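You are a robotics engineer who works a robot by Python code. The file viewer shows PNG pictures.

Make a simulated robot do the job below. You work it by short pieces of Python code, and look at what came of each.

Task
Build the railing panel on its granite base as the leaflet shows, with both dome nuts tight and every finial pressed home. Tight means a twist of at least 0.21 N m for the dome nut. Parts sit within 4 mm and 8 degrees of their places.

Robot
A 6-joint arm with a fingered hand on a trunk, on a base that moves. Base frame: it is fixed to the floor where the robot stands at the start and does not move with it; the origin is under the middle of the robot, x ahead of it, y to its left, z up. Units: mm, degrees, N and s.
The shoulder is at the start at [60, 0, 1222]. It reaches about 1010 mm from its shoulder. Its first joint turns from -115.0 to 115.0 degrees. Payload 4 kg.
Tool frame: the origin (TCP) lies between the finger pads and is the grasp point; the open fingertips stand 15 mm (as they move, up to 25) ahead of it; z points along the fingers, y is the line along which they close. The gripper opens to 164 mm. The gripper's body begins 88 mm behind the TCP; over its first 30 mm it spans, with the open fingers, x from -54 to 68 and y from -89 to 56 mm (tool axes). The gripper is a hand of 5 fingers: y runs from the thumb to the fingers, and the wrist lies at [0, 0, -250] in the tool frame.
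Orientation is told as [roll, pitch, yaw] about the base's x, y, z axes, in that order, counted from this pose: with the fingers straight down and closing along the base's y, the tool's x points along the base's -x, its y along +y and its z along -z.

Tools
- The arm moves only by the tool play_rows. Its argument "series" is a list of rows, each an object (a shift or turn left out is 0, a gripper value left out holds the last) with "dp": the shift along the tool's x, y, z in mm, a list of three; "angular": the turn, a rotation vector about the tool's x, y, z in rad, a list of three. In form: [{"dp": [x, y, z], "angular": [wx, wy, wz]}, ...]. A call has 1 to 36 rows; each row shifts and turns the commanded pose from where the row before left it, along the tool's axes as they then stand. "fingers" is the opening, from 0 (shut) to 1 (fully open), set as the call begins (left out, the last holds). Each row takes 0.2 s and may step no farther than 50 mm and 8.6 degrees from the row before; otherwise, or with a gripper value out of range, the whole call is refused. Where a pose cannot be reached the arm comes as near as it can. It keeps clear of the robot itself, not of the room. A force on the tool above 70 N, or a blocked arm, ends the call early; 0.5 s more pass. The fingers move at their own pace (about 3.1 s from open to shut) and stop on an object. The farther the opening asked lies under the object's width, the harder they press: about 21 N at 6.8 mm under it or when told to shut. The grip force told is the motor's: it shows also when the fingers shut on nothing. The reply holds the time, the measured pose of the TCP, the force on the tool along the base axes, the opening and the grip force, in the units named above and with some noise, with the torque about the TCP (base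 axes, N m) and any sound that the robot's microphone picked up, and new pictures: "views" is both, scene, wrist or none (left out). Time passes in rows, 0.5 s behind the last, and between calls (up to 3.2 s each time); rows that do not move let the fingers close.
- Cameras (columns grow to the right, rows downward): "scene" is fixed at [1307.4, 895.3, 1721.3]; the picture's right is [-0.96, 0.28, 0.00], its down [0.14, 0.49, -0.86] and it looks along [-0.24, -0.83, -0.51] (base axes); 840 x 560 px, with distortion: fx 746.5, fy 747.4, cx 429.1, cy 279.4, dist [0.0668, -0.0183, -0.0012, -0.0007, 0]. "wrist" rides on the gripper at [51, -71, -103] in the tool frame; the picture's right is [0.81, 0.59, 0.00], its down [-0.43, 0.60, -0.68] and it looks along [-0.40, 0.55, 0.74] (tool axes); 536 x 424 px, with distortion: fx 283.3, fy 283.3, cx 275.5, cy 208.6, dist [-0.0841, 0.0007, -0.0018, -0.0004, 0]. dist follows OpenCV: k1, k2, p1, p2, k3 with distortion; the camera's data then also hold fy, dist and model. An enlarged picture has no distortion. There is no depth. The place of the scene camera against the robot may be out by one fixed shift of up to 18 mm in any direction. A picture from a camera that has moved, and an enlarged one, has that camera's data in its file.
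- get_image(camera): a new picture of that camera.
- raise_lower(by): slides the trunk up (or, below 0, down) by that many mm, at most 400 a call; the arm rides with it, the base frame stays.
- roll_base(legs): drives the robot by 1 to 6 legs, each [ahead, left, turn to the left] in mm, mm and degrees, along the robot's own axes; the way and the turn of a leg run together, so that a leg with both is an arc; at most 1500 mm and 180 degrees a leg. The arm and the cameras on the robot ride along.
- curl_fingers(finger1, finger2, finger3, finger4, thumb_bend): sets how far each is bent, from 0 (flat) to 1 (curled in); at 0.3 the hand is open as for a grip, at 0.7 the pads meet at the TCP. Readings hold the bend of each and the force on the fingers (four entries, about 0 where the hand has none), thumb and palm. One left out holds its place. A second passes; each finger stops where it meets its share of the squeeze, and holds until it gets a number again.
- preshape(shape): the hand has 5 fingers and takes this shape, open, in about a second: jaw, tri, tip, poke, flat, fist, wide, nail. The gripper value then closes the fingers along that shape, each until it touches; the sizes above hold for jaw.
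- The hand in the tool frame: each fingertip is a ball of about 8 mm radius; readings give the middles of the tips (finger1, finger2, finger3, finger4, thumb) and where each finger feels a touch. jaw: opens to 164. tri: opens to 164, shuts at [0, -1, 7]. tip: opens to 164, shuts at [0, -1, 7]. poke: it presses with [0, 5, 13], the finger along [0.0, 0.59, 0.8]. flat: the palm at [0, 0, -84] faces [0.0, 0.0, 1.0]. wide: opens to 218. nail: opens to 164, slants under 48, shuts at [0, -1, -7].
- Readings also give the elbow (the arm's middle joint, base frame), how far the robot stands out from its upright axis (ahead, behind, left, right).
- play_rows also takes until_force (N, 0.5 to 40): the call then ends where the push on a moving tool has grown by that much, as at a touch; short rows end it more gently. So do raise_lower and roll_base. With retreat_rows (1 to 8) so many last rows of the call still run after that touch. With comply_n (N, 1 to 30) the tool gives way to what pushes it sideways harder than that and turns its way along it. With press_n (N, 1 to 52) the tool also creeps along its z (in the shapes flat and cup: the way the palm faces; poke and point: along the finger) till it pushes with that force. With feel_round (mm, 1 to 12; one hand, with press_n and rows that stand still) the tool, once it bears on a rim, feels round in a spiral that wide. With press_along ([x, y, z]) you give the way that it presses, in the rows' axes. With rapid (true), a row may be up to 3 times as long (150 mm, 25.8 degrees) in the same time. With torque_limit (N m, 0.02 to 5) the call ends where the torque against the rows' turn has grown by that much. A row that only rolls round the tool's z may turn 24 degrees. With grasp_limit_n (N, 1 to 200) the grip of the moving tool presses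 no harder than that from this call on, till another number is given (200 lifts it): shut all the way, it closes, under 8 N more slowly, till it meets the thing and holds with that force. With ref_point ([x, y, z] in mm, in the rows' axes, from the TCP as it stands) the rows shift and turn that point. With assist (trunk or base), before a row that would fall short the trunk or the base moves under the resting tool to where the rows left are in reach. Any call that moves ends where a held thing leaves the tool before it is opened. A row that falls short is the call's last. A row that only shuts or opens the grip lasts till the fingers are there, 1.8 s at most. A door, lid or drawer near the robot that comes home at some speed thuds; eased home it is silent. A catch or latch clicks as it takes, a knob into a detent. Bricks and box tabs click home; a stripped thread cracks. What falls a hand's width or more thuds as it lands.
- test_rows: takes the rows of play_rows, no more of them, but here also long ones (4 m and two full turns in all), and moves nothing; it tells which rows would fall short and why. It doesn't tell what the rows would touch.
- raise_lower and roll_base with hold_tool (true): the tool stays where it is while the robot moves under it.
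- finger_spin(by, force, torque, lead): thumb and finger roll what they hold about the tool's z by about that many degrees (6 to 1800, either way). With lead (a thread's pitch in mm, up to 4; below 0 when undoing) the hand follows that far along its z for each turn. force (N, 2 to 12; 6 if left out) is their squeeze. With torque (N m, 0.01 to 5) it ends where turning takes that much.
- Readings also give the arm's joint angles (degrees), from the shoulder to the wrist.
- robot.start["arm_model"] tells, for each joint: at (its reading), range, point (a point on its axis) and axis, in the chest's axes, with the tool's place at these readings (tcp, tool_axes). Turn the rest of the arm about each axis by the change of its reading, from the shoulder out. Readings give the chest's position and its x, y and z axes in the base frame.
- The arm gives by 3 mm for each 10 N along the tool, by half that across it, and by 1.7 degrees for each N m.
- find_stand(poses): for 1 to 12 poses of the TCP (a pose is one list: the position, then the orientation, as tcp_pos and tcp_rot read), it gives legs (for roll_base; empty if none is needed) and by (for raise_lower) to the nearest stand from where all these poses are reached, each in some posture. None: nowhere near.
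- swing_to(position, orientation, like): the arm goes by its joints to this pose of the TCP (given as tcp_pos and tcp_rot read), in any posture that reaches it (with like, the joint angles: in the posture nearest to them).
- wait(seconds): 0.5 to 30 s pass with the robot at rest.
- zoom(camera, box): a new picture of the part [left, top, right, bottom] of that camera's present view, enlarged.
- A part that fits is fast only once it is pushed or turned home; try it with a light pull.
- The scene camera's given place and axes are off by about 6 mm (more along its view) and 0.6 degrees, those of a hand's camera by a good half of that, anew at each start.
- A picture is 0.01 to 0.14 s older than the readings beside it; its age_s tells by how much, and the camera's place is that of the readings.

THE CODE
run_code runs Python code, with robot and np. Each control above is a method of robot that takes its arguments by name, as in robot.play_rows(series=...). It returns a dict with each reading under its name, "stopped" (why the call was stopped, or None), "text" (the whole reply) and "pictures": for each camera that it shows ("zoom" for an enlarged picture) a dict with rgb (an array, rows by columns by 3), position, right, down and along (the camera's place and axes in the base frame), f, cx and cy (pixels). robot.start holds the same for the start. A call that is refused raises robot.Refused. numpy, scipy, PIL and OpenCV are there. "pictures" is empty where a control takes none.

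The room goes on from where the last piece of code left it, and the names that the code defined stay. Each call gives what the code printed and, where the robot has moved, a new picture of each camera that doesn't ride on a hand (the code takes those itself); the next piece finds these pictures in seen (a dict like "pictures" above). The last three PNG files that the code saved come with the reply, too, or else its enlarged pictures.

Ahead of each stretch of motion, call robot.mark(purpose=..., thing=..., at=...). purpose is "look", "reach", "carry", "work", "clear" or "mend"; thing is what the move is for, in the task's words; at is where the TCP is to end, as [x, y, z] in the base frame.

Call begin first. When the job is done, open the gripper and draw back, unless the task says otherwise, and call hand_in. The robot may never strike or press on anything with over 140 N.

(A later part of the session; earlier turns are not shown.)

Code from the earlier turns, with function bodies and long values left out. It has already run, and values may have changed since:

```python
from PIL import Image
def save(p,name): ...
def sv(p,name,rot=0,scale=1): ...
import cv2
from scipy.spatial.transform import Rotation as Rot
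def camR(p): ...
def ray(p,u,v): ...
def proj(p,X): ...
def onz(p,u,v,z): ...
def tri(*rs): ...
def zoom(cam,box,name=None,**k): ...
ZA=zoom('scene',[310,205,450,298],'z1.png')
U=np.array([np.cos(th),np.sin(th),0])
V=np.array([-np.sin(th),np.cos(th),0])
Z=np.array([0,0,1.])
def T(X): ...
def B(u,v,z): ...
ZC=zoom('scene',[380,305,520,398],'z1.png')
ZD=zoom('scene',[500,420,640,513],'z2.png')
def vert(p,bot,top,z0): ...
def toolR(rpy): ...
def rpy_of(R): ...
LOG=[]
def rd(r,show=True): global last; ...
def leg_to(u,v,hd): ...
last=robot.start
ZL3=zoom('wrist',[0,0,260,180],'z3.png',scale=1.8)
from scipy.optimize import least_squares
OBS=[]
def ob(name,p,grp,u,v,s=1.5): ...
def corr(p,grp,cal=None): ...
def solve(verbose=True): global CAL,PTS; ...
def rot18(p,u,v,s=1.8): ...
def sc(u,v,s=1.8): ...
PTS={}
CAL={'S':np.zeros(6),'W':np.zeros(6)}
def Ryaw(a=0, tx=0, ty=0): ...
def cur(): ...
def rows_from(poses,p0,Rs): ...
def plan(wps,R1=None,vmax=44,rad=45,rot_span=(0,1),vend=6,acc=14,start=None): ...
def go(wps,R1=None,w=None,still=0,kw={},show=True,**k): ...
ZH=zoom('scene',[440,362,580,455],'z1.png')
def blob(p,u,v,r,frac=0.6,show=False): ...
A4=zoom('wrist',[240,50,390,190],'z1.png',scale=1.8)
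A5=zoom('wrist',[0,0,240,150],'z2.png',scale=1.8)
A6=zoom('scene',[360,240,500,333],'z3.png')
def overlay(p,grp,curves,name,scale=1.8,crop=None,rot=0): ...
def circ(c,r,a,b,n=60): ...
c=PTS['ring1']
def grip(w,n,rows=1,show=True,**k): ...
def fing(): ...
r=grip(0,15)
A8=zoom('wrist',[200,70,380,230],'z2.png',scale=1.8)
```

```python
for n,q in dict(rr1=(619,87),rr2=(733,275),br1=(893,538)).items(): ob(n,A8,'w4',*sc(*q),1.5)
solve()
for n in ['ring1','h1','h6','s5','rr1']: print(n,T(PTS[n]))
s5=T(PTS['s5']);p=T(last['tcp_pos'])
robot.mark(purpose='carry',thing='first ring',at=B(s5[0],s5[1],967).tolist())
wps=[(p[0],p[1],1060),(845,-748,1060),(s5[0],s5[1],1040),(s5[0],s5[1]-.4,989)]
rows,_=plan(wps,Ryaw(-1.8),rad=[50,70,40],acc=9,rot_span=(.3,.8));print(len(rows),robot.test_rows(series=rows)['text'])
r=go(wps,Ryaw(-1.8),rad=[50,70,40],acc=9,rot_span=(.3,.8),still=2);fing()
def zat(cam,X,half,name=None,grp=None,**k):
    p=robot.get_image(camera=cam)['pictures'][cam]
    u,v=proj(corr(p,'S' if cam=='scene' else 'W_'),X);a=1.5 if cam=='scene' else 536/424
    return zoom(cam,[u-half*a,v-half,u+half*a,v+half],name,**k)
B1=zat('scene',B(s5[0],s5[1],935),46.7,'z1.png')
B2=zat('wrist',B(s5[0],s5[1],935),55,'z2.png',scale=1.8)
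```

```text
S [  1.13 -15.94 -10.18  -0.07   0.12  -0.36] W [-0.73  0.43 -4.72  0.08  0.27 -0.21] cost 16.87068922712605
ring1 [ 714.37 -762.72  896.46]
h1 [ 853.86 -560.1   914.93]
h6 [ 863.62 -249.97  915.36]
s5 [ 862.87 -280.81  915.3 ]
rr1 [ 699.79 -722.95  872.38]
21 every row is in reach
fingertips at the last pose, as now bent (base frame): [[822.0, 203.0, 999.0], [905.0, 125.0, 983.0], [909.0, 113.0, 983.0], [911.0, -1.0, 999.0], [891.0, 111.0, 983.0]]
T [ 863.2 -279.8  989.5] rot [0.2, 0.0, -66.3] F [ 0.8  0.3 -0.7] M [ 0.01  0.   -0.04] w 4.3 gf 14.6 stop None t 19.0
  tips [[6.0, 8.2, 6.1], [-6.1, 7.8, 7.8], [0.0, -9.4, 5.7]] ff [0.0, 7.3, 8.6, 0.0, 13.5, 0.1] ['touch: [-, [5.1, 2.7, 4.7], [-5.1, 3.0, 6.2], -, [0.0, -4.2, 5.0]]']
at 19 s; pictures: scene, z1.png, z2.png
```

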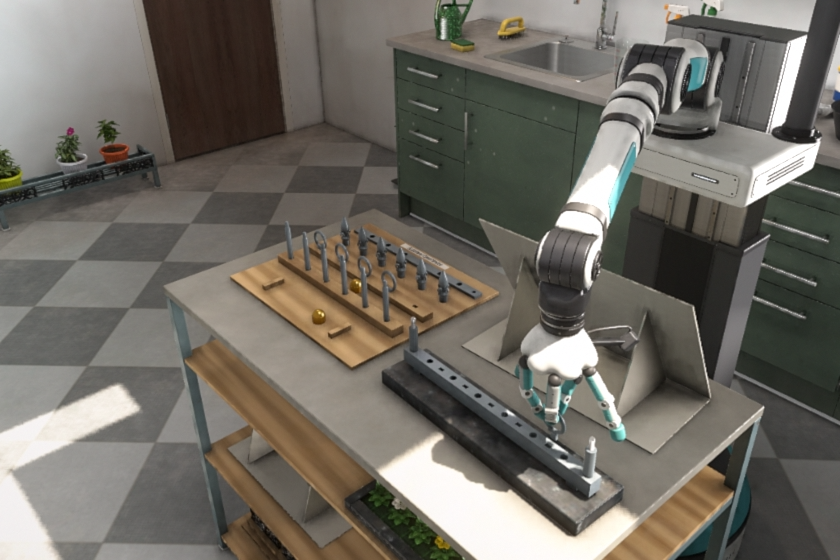

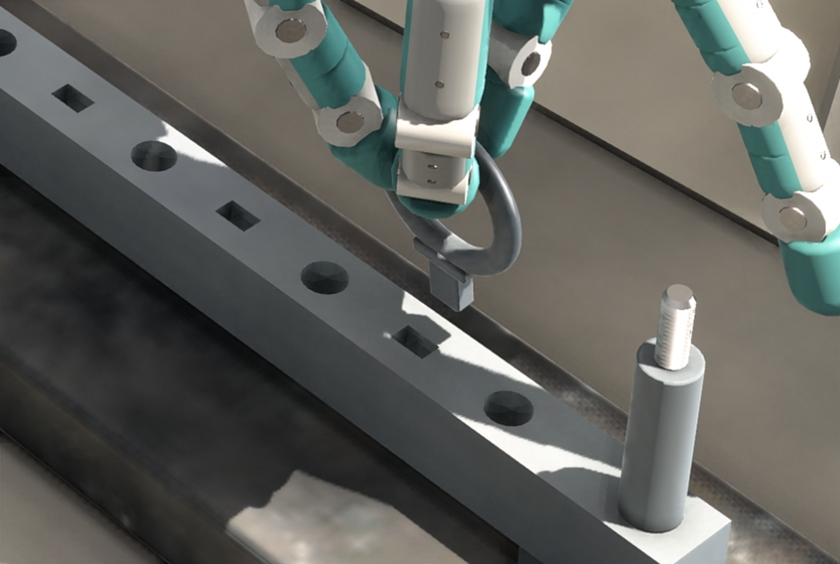

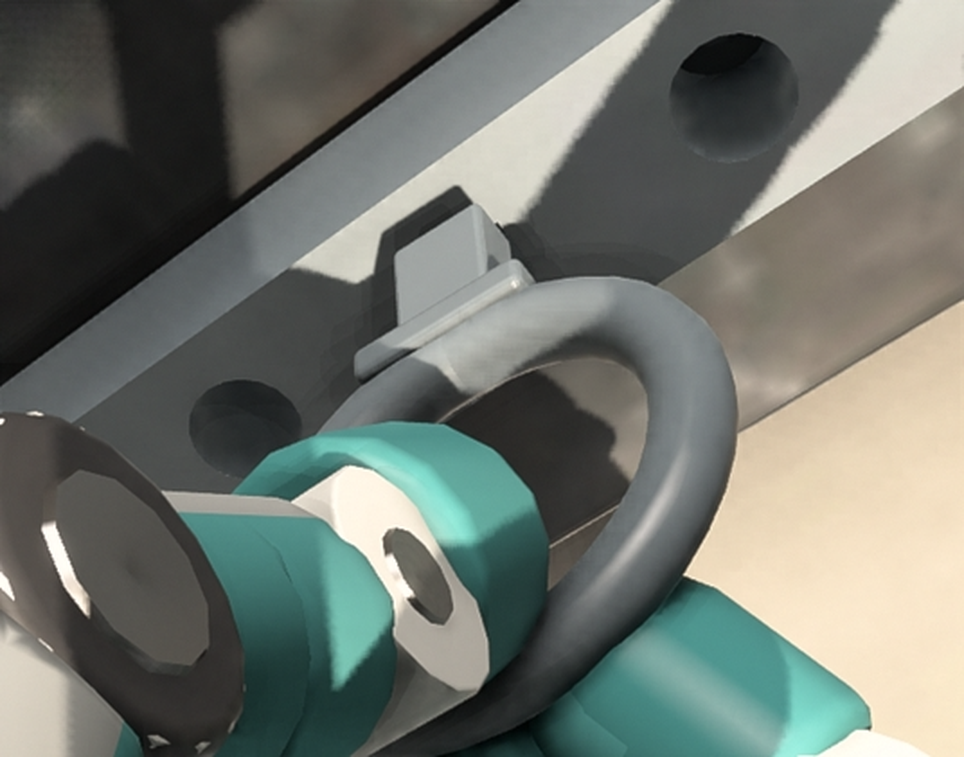

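```python
ob('h6',B2,'w5',*sc(734,97),1.5);ob('h5',B2,'w5',*sc(245,427),2)
solve()
for n in ['h5','h6','s5']: print(n,T(PTS[n]))
b1=corr(B1,'S');b2=corr(B2,'w5')
for a,b in [((473,304),(476,204)),((458,311),(508,241))]:
    X,e=tri(ray(b1,*a),ray(b2,*sc(*b)));print(T(X),e)
zz=T(X)[2]
print(T(onz(b1,431,291,zz)),T(onz(b2,*sc(396,253),zz)))
print('slot',[T(onz(b1,*q,915.3)) for q in [(409,326),(440,346),(423,359),(391,338)]])
C1=zat('scene',B(s5[0],s5[1],935),23,'z1.png')
C2=zat('wrist',B(s5[0],s5[1],935),55,'z2.png',scale=1.8)
```

```text
S [ -0.56 -14.35 -11.87  -0.14   0.2   -0.33] W [-0.81  0.85 -4.58 -0.02  0.25 -0.13] cost 17.541435288564294
h5 [ 860.8  -311.89  914.23]
h6 [ 862.76 -249.97  914.37]
s5 [ 862.09 -280.76  914.39]
[ 851.45 -272.43  926.45] [0.36, 0.36]
[ 856.33 -272.71  926.57] [0.1, 0.1]
[ 855.75 -282.11  926.57] [ 850.72 -281.74  926.57]
slot [array([ 859.66, -284.92,  915.3 ]), array([ 859.41, -274.94,  915.3 ]), array([ 866.17, -274.75,  915.3 ]), array([ 866.36, -285.1 ,  915.3 ])]
at 19 s; pictures: z1.png, z2.png
```

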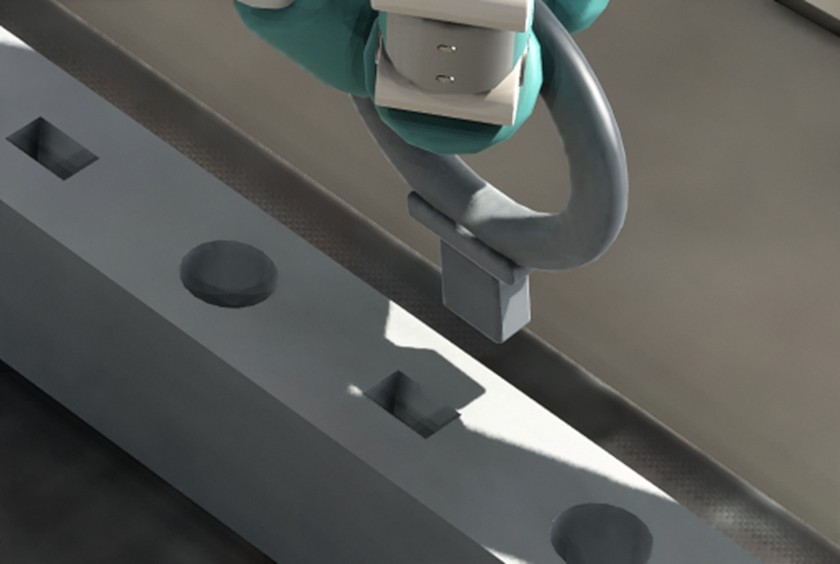

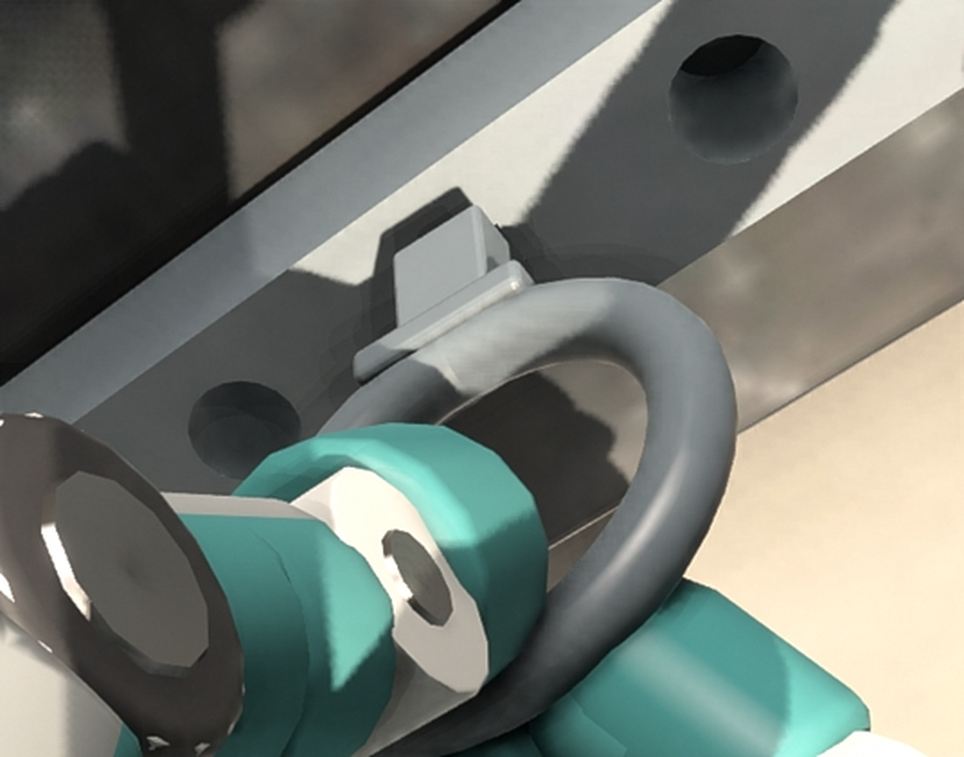

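```python
from scipy.ndimage import map_coordinates
TB=np.array([U,V,Z]).T   # table axes -> base
def nrm(a): return a/np.linalg.norm(a,axis=-1,keepdims=True)
# models return (points, tangents, inner points) in the part frame for an eye given in the part frame; part frame = (u,v,z)
def m_torus(eye,R=21,r=3,n=72,skip=None):
    t=np.linspace(0,2*np.pi,n,endpoint=False);t=t[np.abs(((t+np.pi/2+np.pi)%(2*np.pi))-np.pi)>.5]
    C=np.stack([0*t,R*np.cos(t),R*np.sin(t)],1);Tn=np.stack([0*t,-np.sin(t),np.cos(t)],1)
    N=nrm(np.cross(Tn,C-eye));return np.r_[C+r*N,C-r*N],np.r_[Tn,Tn],np.r_[C,C]
def m_line(a,b,inner,n=8):
    a,b=np.array(a,float),np.array(b,float);s=np.linspace(.12,.88,n)[:,None];P=a+(b-a)*s
    return P,np.tile(nrm(b-a),(n,1)),P+.6*(np.array(inner)-P)
def m_box(eye,hx,hy,z0,z1,top=False,zv=None):
    out=[];c=np.array([0,0,(z0+z1)/2]);sx,sy=np.sign(eye[0]),np.sign(eye[1]);zv=z1 if zv is None else zv
    for x,y in[(sx,-sy),(-sx,sy)]: out.append(m_line((x*hx,y*hy,z0),(x*hx,y*hy,zv),c,6))
    out.append(m_line((sx*hx,-hy,z0),(sx*hx,hy,z0),c));out.append(m_line((-hx,sy*hy,z0),(hx,sy*hy,z0),c,5))
    return cat(out)
def cat(o): return tuple(np.concatenate([x[i] for x in o]) for i in range(3))
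def m_rev(eye,prof,n=10):
    out=[];e=nrm(eye[:2]);az=np.arctan2(e[1],e[0]);D=np.hypot(*eye[:2])
    for (r0,z0),(r1,z1) in prof:
        for s in np.linspace(.08,.92,max(3,int(n*abs(z1-z0)/20))):
            r,z=r0+(r1-r0)*s,z0+(z1-z0)*s;k=(r1-r0)/(z1-z0)
            c=np.clip((r+k*(eye[2]-z))/D,-1,1)
            for sg in(1,-1):
                a=az+sg*np.arccos(c);d=np.array([np.cos(a),np.sin(a),0])
                out.append(([d*r+Z*z],[nrm(d*k+Z)],[Z*z+d*r*.4]))
    return cat(out)
def m_arc(eye,r,z,side=0,n=24,c=(0,0)):
    az=np.arctan2(eye[1]-c[1],eye[0]-c[0]);a=az+(np.linspace(-1.3,1.3,n) if side==1 else np.pi+np.linspace(-1.3,1.3,n) if side==-1 else np.linspace(0,2*np.pi,n,endpoint=False))
    d=np.stack([np.cos(a),np.sin(a),0*a],1);o=np.array([c[0],c[1],z]);return o+d*r,np.stack([-np.sin(a),np.cos(a),0*a],1),o+d*r*.5
def handmask(rgb):
    a=cv2.GaussianBlur(rgb.astype(np.float32),(0,0),1.5);return ((a[...,1]-a[...,0])>.28*a[...,1])&(a[...,1]>22)
def fit(model,views,x0,free=(0,1,2,3,4,5),ks=(14,9,6,4,3),prior=(10,10,10,15,15,15),names=None,masks={},scale=1.5,verbose=True):
    # x = table position (3) and rotation vector in degrees (table axes)
    x0=np.array(x0,float);x=x0.copy();free=list(free)
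    Q=[corr(p,g) for p,g in views];IM=[cv2.GaussianBlur(np.sqrt(np.asarray(p['rgb']).astype(np.float32)),(0,0),1.0) for p,g in views]
    HM=[]
    for i,(p,g) in enumerate(views):
        m=handmask(np.asarray(p['rgb'])).astype(np.uint8)
        for poly in masks.get(i,[]): cv2.fillPoly(m,[np.array(poly,np.int32)],1)
        HM.append(m)
    def geo(x,q):
        R=TB@Rot.from_rotvec(np.radians(x[3:6])).as_matrix();o=TB@x[:3];eye=R.T@(q['position']-o)
        P,Tn,I=model(eye,*x[6:]);P=P@R.T+o;a=proj(q,P);t=nrm(proj(q,P+.1*Tn@R.T)-a)
        return a,np.stack([-t[:,1],t[:,0]],1),proj(q,I@R.T+o)
    for k in ks:
        M=[]
        for q,im,hm in zip(Q,IM,HM):
            a,nv,ins=geo(x,q);h,w_=hm.shape;s=np.arange(-k-1,k+1.01,.5)
            pts=a[:,None]+s[None,:,None]*nv[:,None]
            col=np.stack([map_coordinates(im[...,c],[pts[...,1],pts[...,0]],order=1,mode='nearest') for c in range(3)],-1)
            g=col[:,4:]-col[:,:-4];g=np.sqrt((g.mean(-1)**2)+4*((g-g.mean(-1,keepdims=True))**2).sum(-1));ss=s[2:-2]
            gw=g*np.exp(-.5*(ss/k/.9)**2);j=gw.argmax(1);ii=np.arange(len(a))
            ok=(a[:,0]>3)&(a[:,0]<w_-4)&(a[:,1]>3)&(a[:,1]<h-4)&(g[ii,j]>.22)&(j>0)&(j<len(ss)-1)
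            ok&=map_coordinates(hm.astype(float),[ins[:,1],ins[:,0]],order=0,mode='nearest')<.5
            M.append((a+ss[j][:,None]*nv,ok))
        def res(y):
            xx=x.copy();xx[free]=y;r=[]
            for q,(tg,ok) in zip(Q,M):
                a,nv,_=geo(xx,q);r+=list((((a-tg)*nv).sum(1))[ok])
            return np.r_[r,((xx-x0)[:len(prior)]/prior)]
        s_=least_squares(res,x[free],loss='cauchy',f_scale=max(.8,k/5));x[free]=s_.x
    rr=res(x[free])
    if verbose: print('fit',x.round(2),'n',[int(m[1].sum()) for m in M],'inl',int((abs(rr)<1.2).sum()),'med',np.median(abs(rr)).round(2))
    if names:
        for (p,g),q,(tg,ok),nm in zip(views,Q,M,names):
            im=cv2.resize(np.asarray(p['rgb']).astype(np.uint8),None,fx=scale,fy=scale,interpolation=cv2.INTER_CUBIC)
            a,nv,_=geo(x,q)
            for i in range(len(a)): cv2.circle(im,tuple(int(round(c)) for c in (a[i]+.5)*scale-.5),1,(255,40,40) if ok[i] else (60,60,255),-1)
            Image.fromarray(im).save(nm)
    return x
def m_ring(eye,R=21,r=3,zt=-36,hx=2.9,hy=4.8): return cat([m_torus(eye,R,r),m_box(eye,hx,hy,zt,-24,zv=-29)])
x=fit(m_ring,[(C1,'S'),(B2,'w5')],[859.3,-278.8,962,2.6,9,-1.8,21,3,-36,2.9,4.8],free=range(11),names=['z1.png','z2.png'],masks={0:[[(370,0),(535,0),(520,125),(370,105)]],1:[[(0,270),(200,255),(275,350),(275,390),(200,423),(0,423)]]},prior=(10,10,10,15,15,15,1,.5,2,.3,.3))
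```

```text
fit [ 858.57 -278.36  964.03    1.53    7.68   -3.62   20.28    3.39  -37.64
    2.82    4.76] n [71, 82] inl 155 med 0.07
at 19 s; pictures: z1.png, z2.png
```

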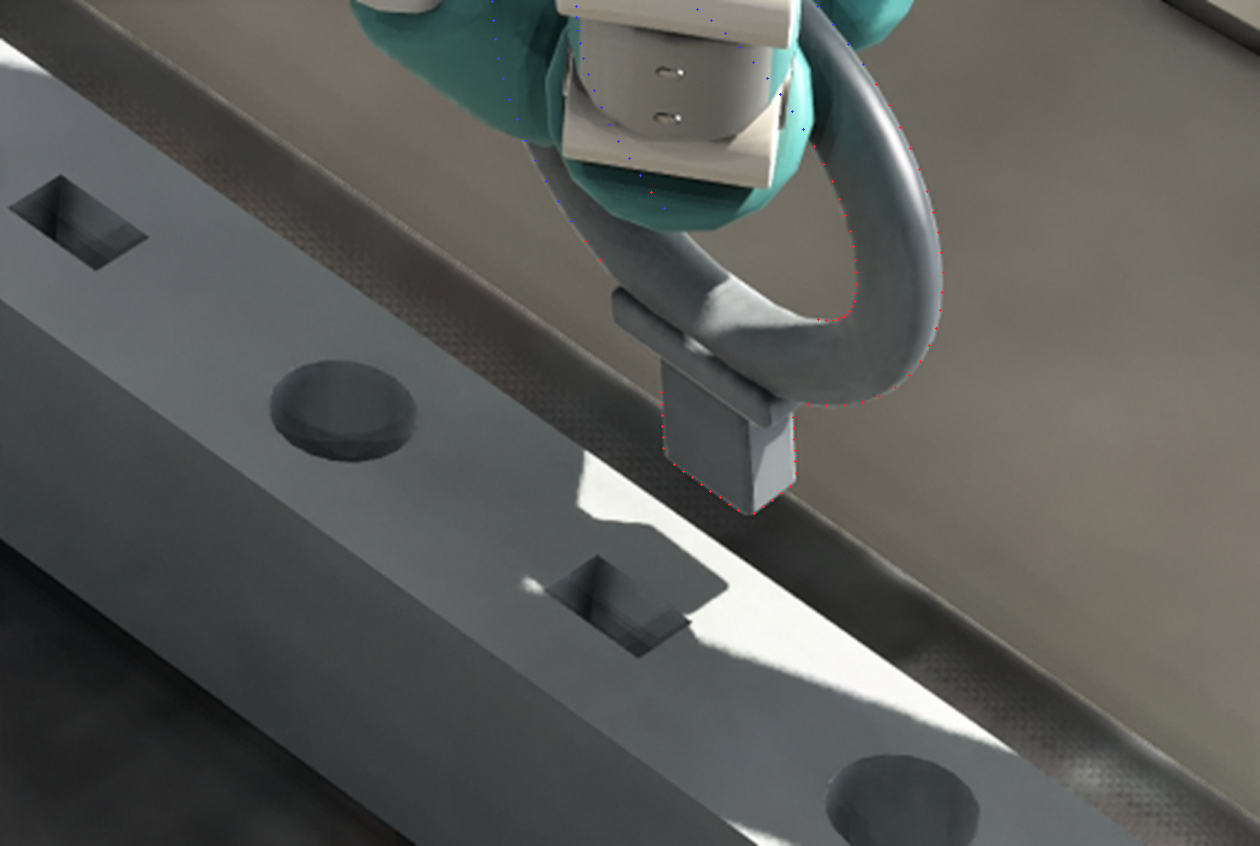

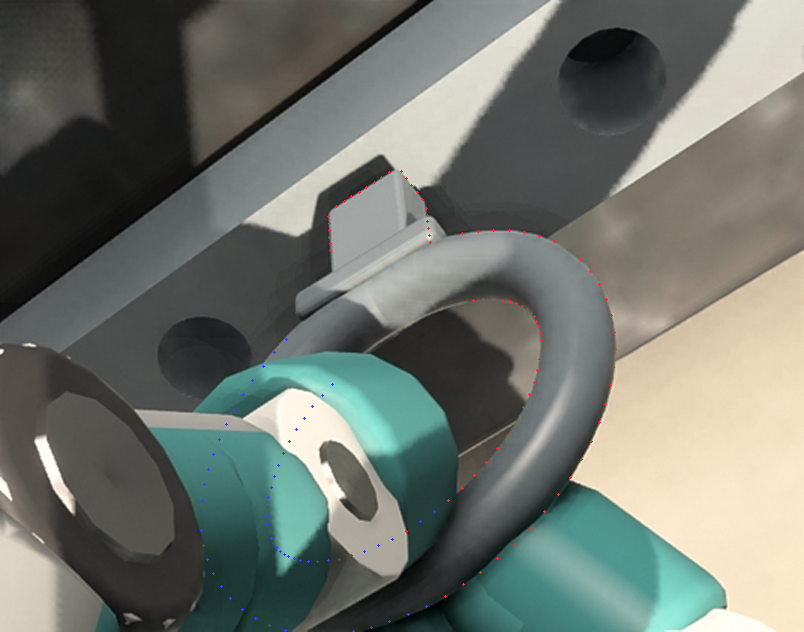

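```python
RING=(20.3,3.4,-37.6,2.82,4.76)
def m_rail(eye,rh=6.3,hx=3.35,hy=5.2,hw=12,holes=range(6),slots=range(5)):
    o=[m_arc(eye,rh,0,0,28,(0,-155+62*i)) for i in holes]
    for i in slots:
        y=-124+62*i;c=(0,y,0)
        o+=[m_line((hx,y-hy,0),(hx,y+hy,0),c,5),m_line((-hx,y-hy,0),(-hx,y+hy,0),c,5),m_line((-hx,y-hy,0),(hx,y-hy,0),c,4),m_line((-hx,y+hy,0),(hx,y+hy,0),c,4)]
    s=-np.sign(eye[0]);o.append(m_line((s*hw,-230,0),(s*hw,230,0),(0,0,0),60))
    return cat(o)
xr=fit(m_rail,[(B1,'S'),(B2,'w5')],[857.9,-405,914.3,0,0,-1.8,6.3,3.35,5.2,12],free=[0,1,2,5,6,7,8,9],ks=(5,4,3,2),prior=(3,3,3,1,1,.1,1,1,1,1),names=['z1.png','z2.png'])
def railpt(y,z=0,x=None):
    x=xr if x is None else x
    return x[:3]+Rot.from_rotvec(np.radians(x[3:6])).apply([0,y,z])
print(railpt(124),T(PTS['s5']))
```

```text
fit [ 858.15 -404.95  914.19    0.      0.     -1.72    6.08    3.26    5.2
   12.08] n [186, 80] inl 273 med 0.04
[ 861.87 -281.    914.19] [ 862.09 -280.76  914.39]
at 19 s; pictures: z1.png, z2.png
```

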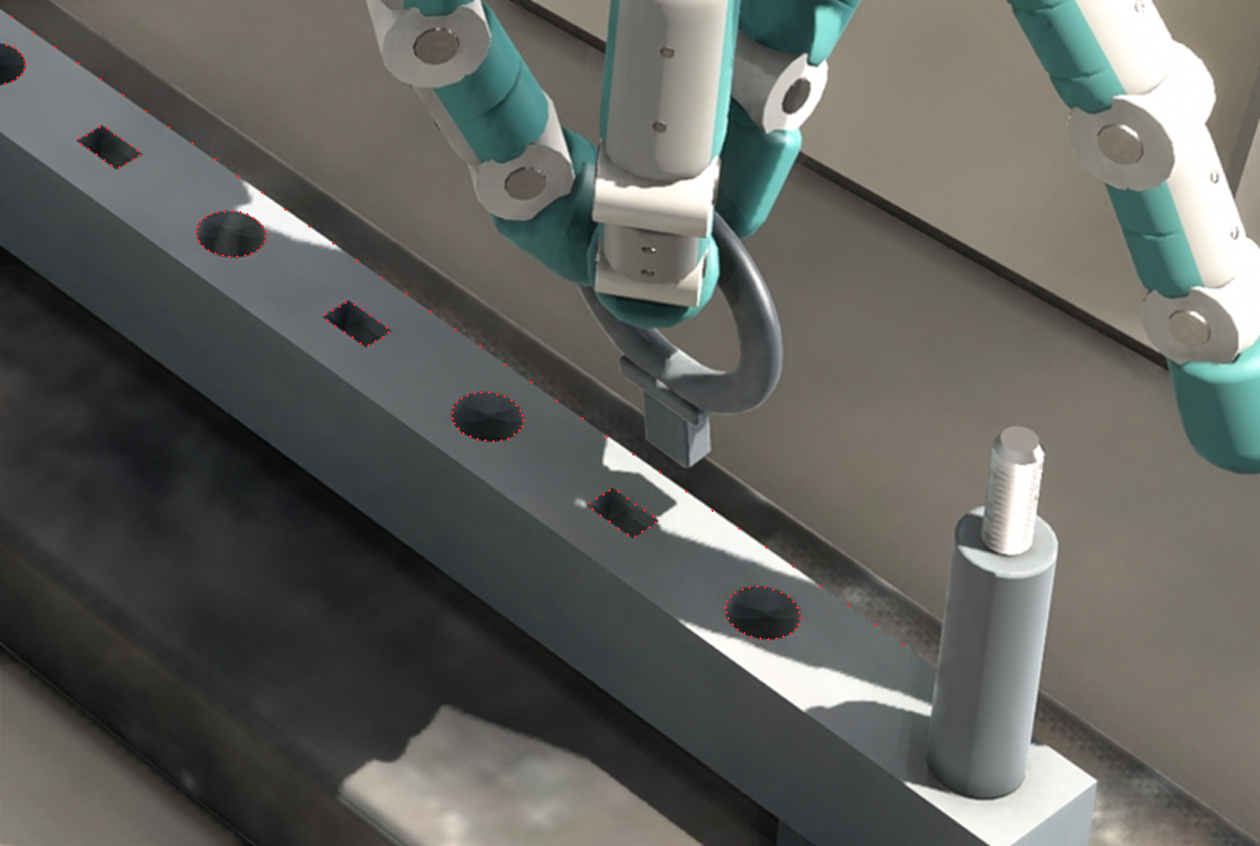

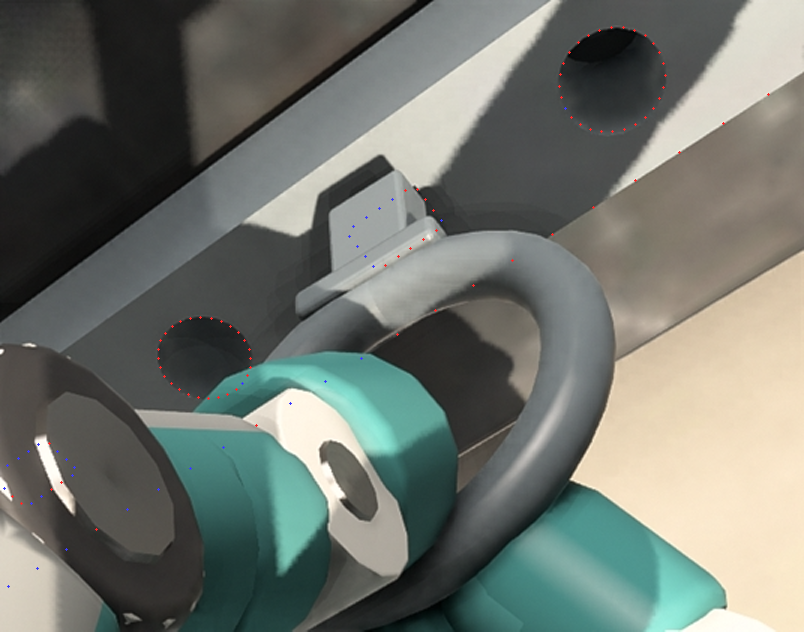

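```python
def rv(x): return Rot.from_rotvec(np.radians(x)).as_matrix()
def hand_for(x,pt,target,rot):
    # hand pose that takes the part (pose x, table axes) to rotation rot with its point pt at target
    p,R=cur();Rp=rv(x[3:6]);P=x[:3]+Rp@np.array(pt,float)
    D=rv(rot)@Rp.T
    return np.array(target)+D@(T(p)-P),TB@D@TB.T@R
def carry_pose(x,p0,R0_):
    # part pose after the hand moved from (p0,R0_) to the present pose
    p,R=cur();D=TB.T@R@R0_.T@TB;y=np.array(x,float).copy()
    y[:3]=T(p)+D@(x[:3]-T(p0));y[3:6]=np.degrees(Rot.from_matrix(D@rv(x[3:6])).as_rotvec());return y
def m_ring0(eye): return m_ring(eye,*RING)
WMASK=None
def look_ring(x,names=('z1.png','z2.png'),y=124):
    global xr
    P=TB@(x[:3]-[0,0,28])
    a=zat('scene',P,40);b=zat('wrist',P,60)
    x=fit(m_ring0,[(a,'S'),(b,'w_')],x[:6],names=names,ks=(16,10,6,4,3))
    xr=fit(lambda e:m_rail(e,6.08,3.26,5.2,12.08),[(a,'S'),(b,'w_')],xr[:6],free=[0,1,2],ks=(5,4,3,2),prior=(1,1,.5,1,1,.1))
    tip=x[:3]+rv(x[3:6])@[0,0,RING[2]];print('tenon - slot',(tip-railpt(y)).round(2),'lean',x[3:6].round(1))
    return x
tp,Rt=hand_for(x,(0,0,RING[2]),railpt(124,3),[0,0,-1.75]);print(tp,rpy_of(Rt))
p0,Rp0=cur()
r=go([tp],Rt,vmax=6,vend=3,still=1);fing()
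x=look_ring(carry_pose(x,p0,Rp0))
```

```text
[ 863.1  -281.64  980.68] [  7.87  -1.55 -64.53]
T [ 861.  -281.1  981. ] rot [7.4, -1.5, -64.8] F [ 0.   0.5 -0.5] M [ 0.   -0.02  0.  ] w 4.2 gf 15.0 stop None t 20.1
  tips [[6.0, 8.2, 6.1], [-6.1, 7.8, 7.8], [0.0, -9.4, 5.7]] ff [0.0, 7.6, 8.6, 0.0, 14.3, 0.0] ['touch: [-, [4.4, 3.6, 5.7], [-4.6, 3.7, 6.0], -, [-0.2, -3.6, 5.0]]']
fit [ 860.17 -282.28  954.71    0.61    1.84   -1.27] n [104, 77] inl 143 med 0.62
fit [ 857.74 -405.35  913.69    0.      0.     -1.72] n [160, 67] inl 220 med 0.04
tenon - slot [-2.48 -0.46  3.44] lean [ 0.6  1.8 -1.3]
at 20 s; pictures: scene, z1.png, z2.png
```

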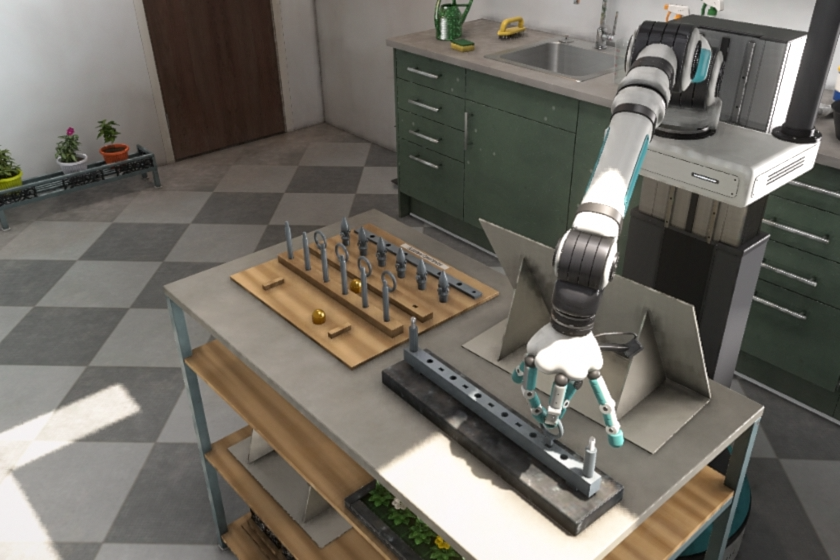

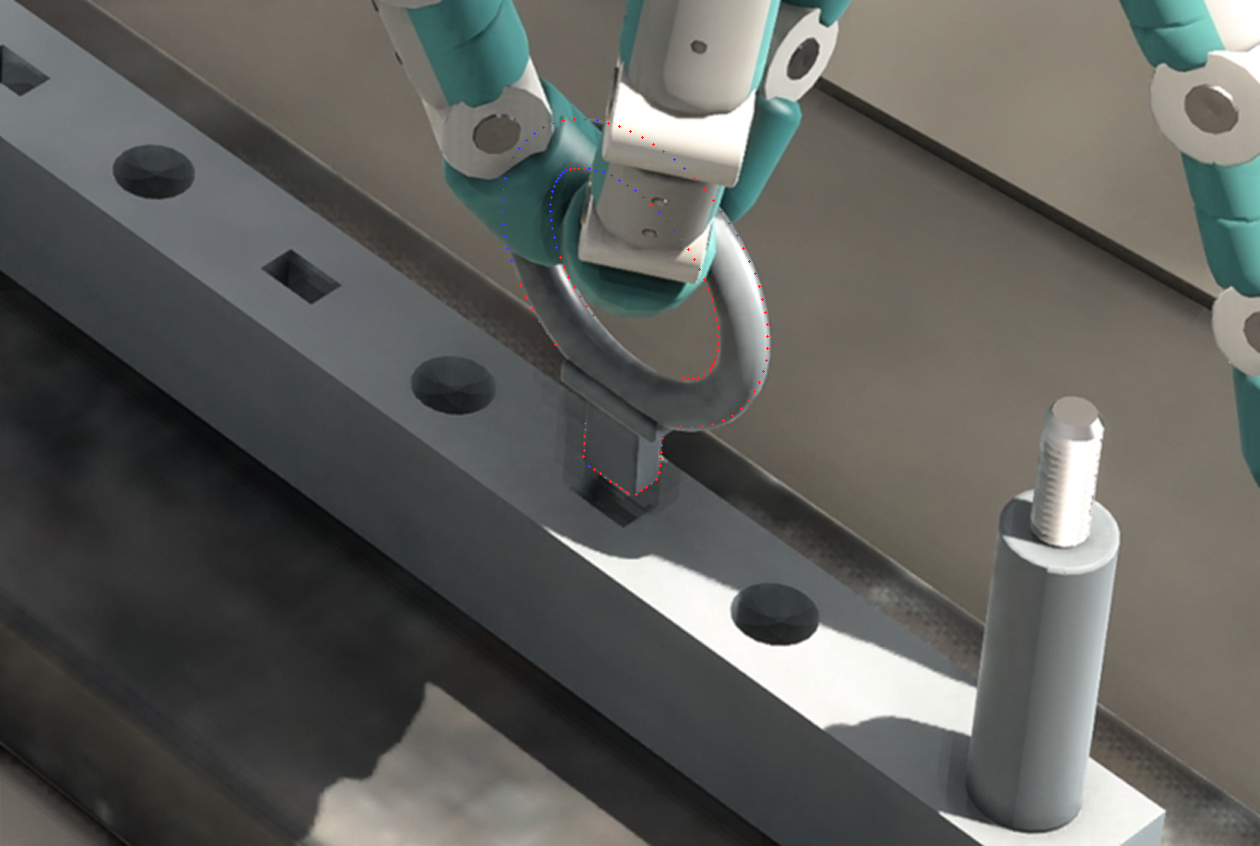

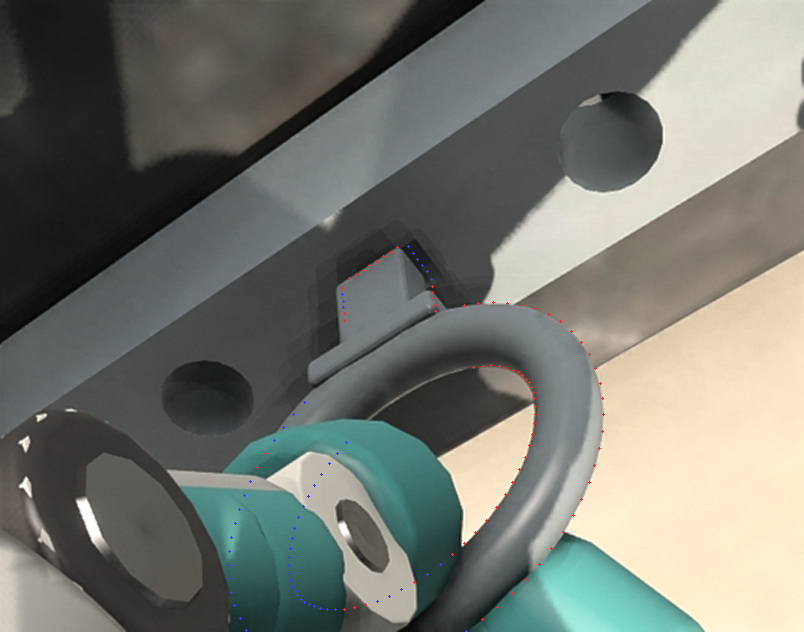

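```python
def m_torus(eye,R=21,r=3,n=90):
    t=np.linspace(0,2*np.pi,n,endpoint=False);d=np.degrees(t)
    keep=((d>298)|(d<(25 if eye[0]>0 else 70))|((d>205)&(d<242)))
    t=t[keep]
    C=np.stack([0*t,R*np.cos(t),R*np.sin(t)],1);Tn=np.stack([0*t,-np.sin(t),np.cos(t)],1)
    N=nrm(np.cross(Tn,C-eye));return np.r_[C+r*N,C-r*N],np.r_[Tn,Tn],np.r_[C,C]
xpred=carry_pose(np.array([858.57,-278.36,964.03,1.53,7.68,-3.62]),p0,Rp0);print(xpred)
for i in range(2): x=look_ring(xpred)
for l in LOG[-6:]: print(l['joint angles'],l['tcp_pos'],l['tcp_rot'],l['chest position'])
```

```text
[ 859.6  -280.47  955.12    0.05    0.48   -2.03]
fit [ 860.23 -282.32  954.71    0.65    1.94   -1.08] n [83, 86] inl 122 med 0.55
fit [ 857.74 -405.37  913.69    0.      0.     -1.72] n [160, 69] inl 221 med 0.03
tenon - slot [-2.49 -0.46  3.45] lean [ 0.6  1.9 -1.1]
fit [ 860.2  -282.32  954.68    0.61    1.9    -1.28] n [82, 85] inl 126 med 0.55
fit [ 857.74 -405.35  913.69    0.      0.     -1.72] n [160, 67] inl 219 med 0.04
tenon - slot [-2.5  -0.5   3.41] lean [ 0.6  1.9 -1.3]
[29.0, 8.0, 0.0, 109.4, 0.0, 62.6, -119.0] [858.2, -444.8, 1232.4] [0.0, 0.1, 25.4] [340.5, -440.3, 1292.2]
[22.2, 48.3, 0.0, 91.6, 0.2, 40.0, -22.3] [973.4, -381.8, 960.5] [-0.1, 0.1, -64.7] [340.7, -440.7, 1292.0]
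[22.3, 52.4, 0.0, 90.8, -0.1, 36.6, -22.2] [971.9, -384.6, 924.7] [0.1, -0.1, -64.8] [340.9, -440.7, 1292.0]
[22.3, 52.4, 0.0, 90.8, -0.1, 36.5, -22.2] [971.9, -384.7, 924.6] [0.1, -0.2, -64.8] [340.9, -440.7, 1291.9]
[-21.0, 70.0, 0.0, 44.7, -0.1, 64.9, 22.7] [900.0, 115.9, 989.5] [0.2, 0.0, -66.3] [340.2, -438.2, 1290.6]
[-22.3, 64.5, 0.0, 56.9, -5.3, 52.3, 25.2] [898.6, 113.8, 981.0] [7.4, -1.5, -64.8] [340.2, -438.1, 1290.6]
at 20 s; pictures: z1.png, z2.png
```

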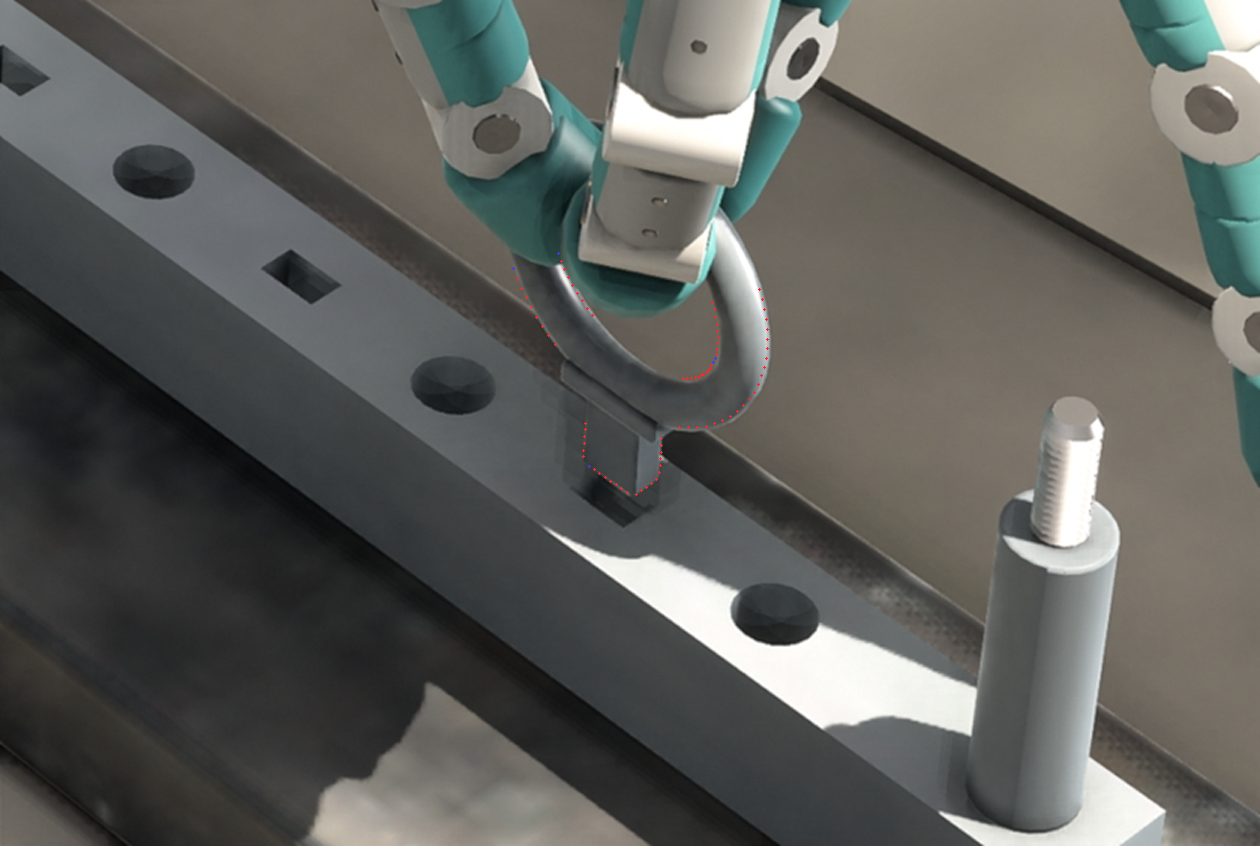

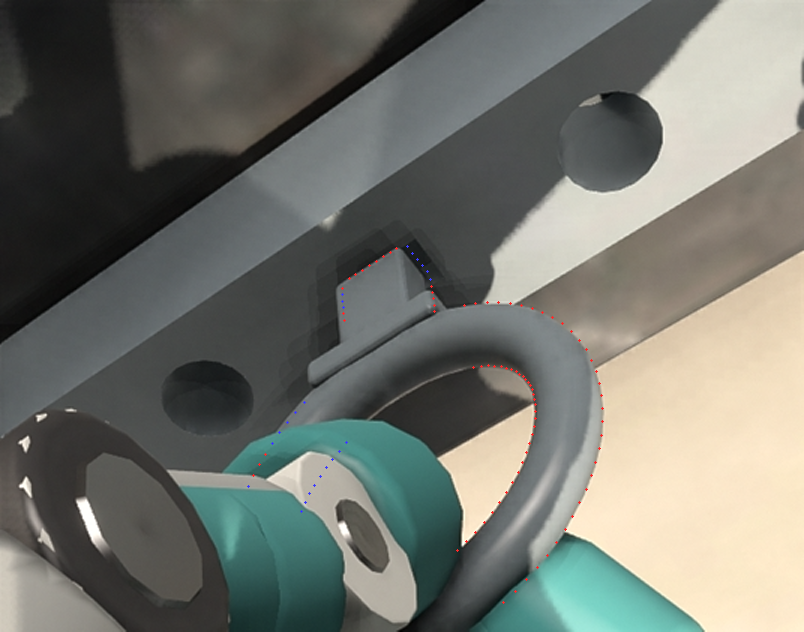

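```python
def jfit(parts,views,ks=(14,9,6,4,3,2),camp=(1,1,1,.3,.3,.3),names=None,masks={},scale=1.5,verbose=True,cam0=None):
    # parts: list of (model,x0,prior) ; prior 0 = fixed. views: (picture,'S'|'w'); all wrist views share one correction
    X0=np.concatenate([np.array(p[1],float) for p in parts]+[np.zeros(6) if cam0 is None else cam0]);PR=np.concatenate([np.array(list(p[2])+[0]*(len(p[1])-len(p[2])),float) for p in parts]+[camp])
    if not any(g!='S' for p,g in views): PR[-6:]=0
    idx=np.cumsum([0]+[len(p[1]) for p in parts]);free=np.nonzero(PR>0)[0];X=X0.copy()
    IM=[cv2.GaussianBlur(np.sqrt(np.asarray(p['rgb']).astype(np.float32)),(0,0),.9) for p,g in views];HM=[]
    for i,(p,g) in enumerate(views):
        m=handmask(np.asarray(p['rgb'])).astype(np.uint8)
        for poly in masks.get(i,[]): cv2.fillPoly(m,[np.array(poly,np.int32)],1)
        HM.append(m.astype(float))
    wp=[p for p,g in views if g!='S']
    if wp: wm={k:np.mean([p[k] for p in wp],0) for k in('position','right','down','along')}
    def cams(X):
        c=dict(CAL);c['w']=X[-6:];return [corr(p,'S') if g=='S' else corr({**p,**wm},'w',c) for p,g in views]
    def pts3(X,q):
        o3=[]
        for i,pt in enumerate(parts):
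            x=X[idx[i]:idx[i+1]];R=TB@rv(x[3:6]);o=TB@x[:3];P,Tn,I=pt[0](R.T@(q['position']-o),*x[6:]);o3.append((P@R.T+o,Tn@R.T,I@R.T+o))
        return cat(o3),np.concatenate([[i]*len(o[0]) for i,o in enumerate(o3)])
    def geo(X,q):
        (P,Tn,I),w_=pts3(X,q);a=proj(q,P);t=nrm(proj(q,P+.1*Tn)-a);return a,np.stack([-t[:,1],t[:,0]],1),I,w_
    for k in ks:
        M=[]
        for q,im,hm in zip(cams(X),IM,HM):
            a,nv,I,wh=geo(X,q);ins=proj(q,I);h,w_=hm.shape;s=np.arange(-k-1,k+1.01,.25)
            pts=a[:,None]+s[None,:,None]*nv[:,None]
            col=np.stack([map_coordinates(im[...,c],[pts[...,1],pts[...,0]],order=1,mode='nearest') for c in range(3)],-1)
            g=col[:,8:]-col[:,:-8];g=np.sqrt((g.mean(-1)**2)+4*((g-g.mean(-1,keepdims=True))**2).sum(-1));ss=s[4:-4]
            pk=np.zeros_like(g);pk[:,1:-1]=(g[:,1:-1]>=g[:,2:])&(g[:,1:-1]>=g[:,:-2])
            j=(pk*np.minimum(g,1.5)*np.exp(-.5*(ss/k/.9)**2)).argmax(1);ii=np.arange(len(a))
            ok=(a[:,0]>3)&(a[:,0]<w_-4)&(a[:,1]>3)&(a[:,1]<h-4)&(g[ii,j]>.18)&(j>0)&(j<len(ss)-1)
            ok&=map_coordinates(hm,[ins[:,1],ins[:,0]],order=0,mode='nearest')<.5
            M.append((a+ss[j][:,None]*nv,ok,wh))
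        def res(y):
            XX=X.copy();XX[free]=y;r=[]
            for q,(tg,ok,wh) in zip(cams(XX),M):
                a,nv,_,_=geo(XX,q);r.append((((a-tg)*nv).sum(1))[ok])
            r=np.concatenate(r);fs=max(.7,k/5)
            return np.r_[np.sign(r)*fs*np.sqrt(np.log1p((r/fs)**2)),(y-X0[free])/PR[free]]
        X[free]=least_squares(res,X[free],max_nfev=12).x
    out=[X[idx[i]:idx[i+1]].copy() for i in range(len(parts))]
    info=[]
    for q,(tg,ok,wh) in zip(cams(X),M):
        a,nv,_,_=geo(X,q);e=abs(((a-tg)*nv).sum(1));info.append([(int((ok&(wh==i)&(e<1)).sum()),int((ok&(wh==i)).sum())) for i in range(len(parts))])
    if verbose:
        for i,o in enumerate(out):
            if any(parts[i][2]): print(' part',o.round(2))
        print(' cam',X[-6:].round(2),'inliers',info)
    if names:
        for (p,g),q,(tg,ok,wh),nm in zip(views,cams(X),M,names):
            if not nm: continue
            im=cv2.resize(np.asarray(p['rgb']).astype(np.uint8),None,fx=scale,fy=scale,interpolation=cv2.INTER_CUBIC)
            a,nv,_,_=geo(X,q)
            for i in range(len(a)):
                if abs(a[i]).max()<5000: cv2.circle(im,tuple(int(round(c)) for c in (a[i]+.5)*scale-.5),1,(255,40,40) if ok[i] else (60,60,255),-1)
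            Image.fromarray(im).save(nm)
    global lastcams,lastcam;lastcams=cams(X);lastcam=X[-6:].copy()
    return out
def m_rail0(e): return m_rail(e,6.08,3.26,5.2,12.08)
XR=jfit([(m_rail,[858.15,-404.95,914.3,0,0,-1.75,6.1,3.26,5.2,12.08],[2,2,0,.2,0,.3,.3,.3,.3,.5])],[(ZC,'S'),(ZH,'S'),(ZD,'S')],ks=(5,3,2))[0]
P=TB@(x[:3]-[0,0,28]);a=zat('scene',P,30);b=zat('wrist',P,60);b2_=zat('wrist',P,150)
o=jfit([(m_ring,list(xpred)+list(RING),[5,5,5,5,5,5,.5,.3,1,.3,.3]),(m_rail,XR,[])],[(a,'S'),(b,'w'),(b2_,'w')],names=['z1.png','z2.png','z3.png'])
o2=jfit([(m_ring,[858.57,-278.36,964.03,1.53,7.68,-3.62]+list(RING),[5,5,5,5,5,5,.5,.3,1,.3,.3]),(m_rail,XR,[])],[(C1,'S'),(B2,'w')])
```

```text
part [ 858.24 -404.99  914.3    -0.04    0.     -1.68    6.13    3.17    5.19
   12.12]
 cam [0. 0. 0. 0. 0. 0.] inliers [[(148, 148)], [(254, 254)], [(112, 112)]]
Traceback (most recent call last):
  File "code26", line 62, in <module>
    P=TB@(x[:3]-[0,0,28]);a=zat('scene',P,30);b=zat('wrist',P,60);b2_=zat('wrist',P,150)
                                                                      ~~~^^^^^^^^^^^^^^^
  File "code20", line 13, in zat
    return zoom(cam,[u-half*a,v-half,u+half*a,v+half],name,**k)
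  File "code3", line 35, in zoom
    p=robot.zoom(camera=cam,box=[float(b) for b in box])['pictures']['zoom']
      ~~~~~~~~~~^^^^^^^^^^^^^^^^^^^^^^^^^^^^^^^^^^^^^^^^
Refused: -18.212862336628916 is not a number from 0 to 424
at 20 s; pictures: 071_zoom.png, 073_zoom.png
```

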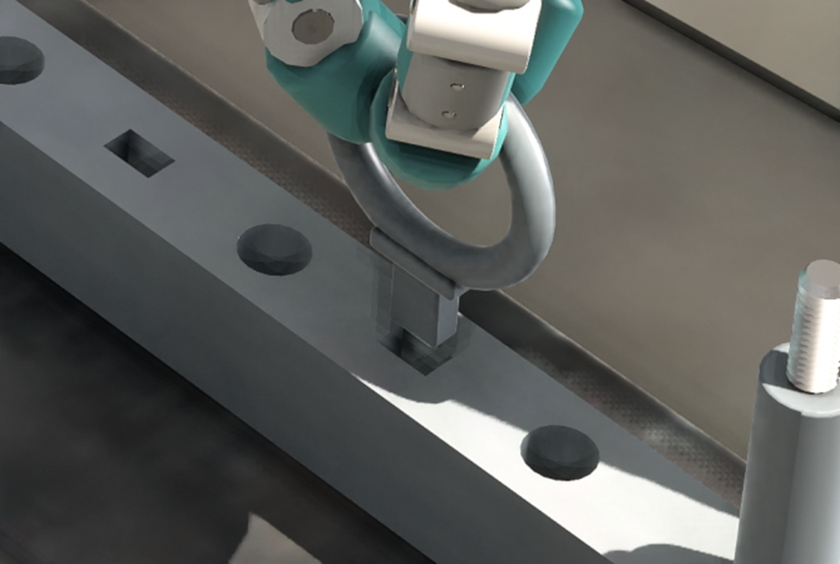

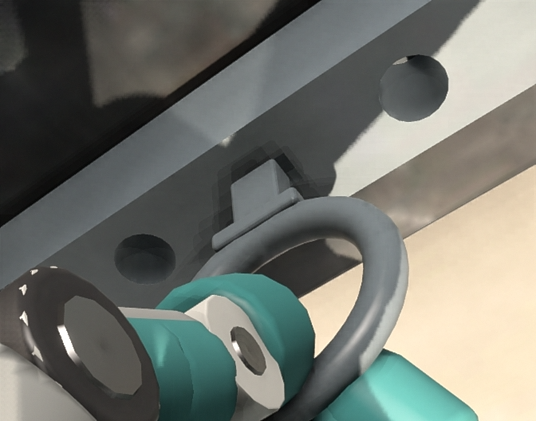

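```python
def zat(cam,X,half,name=None,**k):
    p=robot.get_image(camera=cam)['pictures'][cam];H,W_=p['rgb'].shape[:2]
    u,v=proj(corr(p,'S' if cam=='scene' else 'W_'),X);a=W_/H
    u=np.clip(u,half*a+.1,W_-half*a-.1);v=np.clip(v,half+.1,H-half-.1)
    return zoom(cam,[u-half*a,v-half,u+half*a,v+half],name,**k)
b2_=zat('wrist',P,150)
o=jfit([(m_ring,list(xpred)+list(RING),[5,5,5,5,5,5,.5,.3,1,.3,.3]),(m_rail,XR,[])],[(a,'S'),(b,'w'),(b2_,'w')],names=['z1.png','z2.png','z3.png'])
o2=jfit([(m_ring,[858.57,-278.36,964.03,1.53,7.68,-3.62]+list(RING),[5,5,5,5,5,5,.5,.3,1,.3,.3]),(m_rail,XR,[])],[(C1,'S'),(B2,'w')])
xr=XR[:6].copy()
for oo in(o[0],o2[0]): print(oo[:3]+rv(oo[3:6])@[0,0,oo[8]]-railpt(124))
```

```text
part [ 860.42 -281.63  954.99   -0.19    1.68   -2.2    20.5     3.39  -37.76
    2.78    4.7 ]
 cam [ 0.88 -0.36 -0.26  0.11 -0.08  0.  ] inliers [[(72, 82), (115, 125)], [(85, 89), (70, 77)], [(84, 91), (144, 169)]]
 part [ 858.63 -278.21  963.93    1.18    7.87   -3.16   20.06    3.4   -37.63
    2.82    4.76]
 cam [-0.38 -0.05 -0.35  0.08 -0.12  0.03] inliers [[(70, 76), (86, 102)], [(81, 88), (57, 73)]]
[-2.57 -0.68  3.03]
[-8.38  3.75 12.45]
at 20 s; pictures: z1.png, z2.png, z3.png
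```

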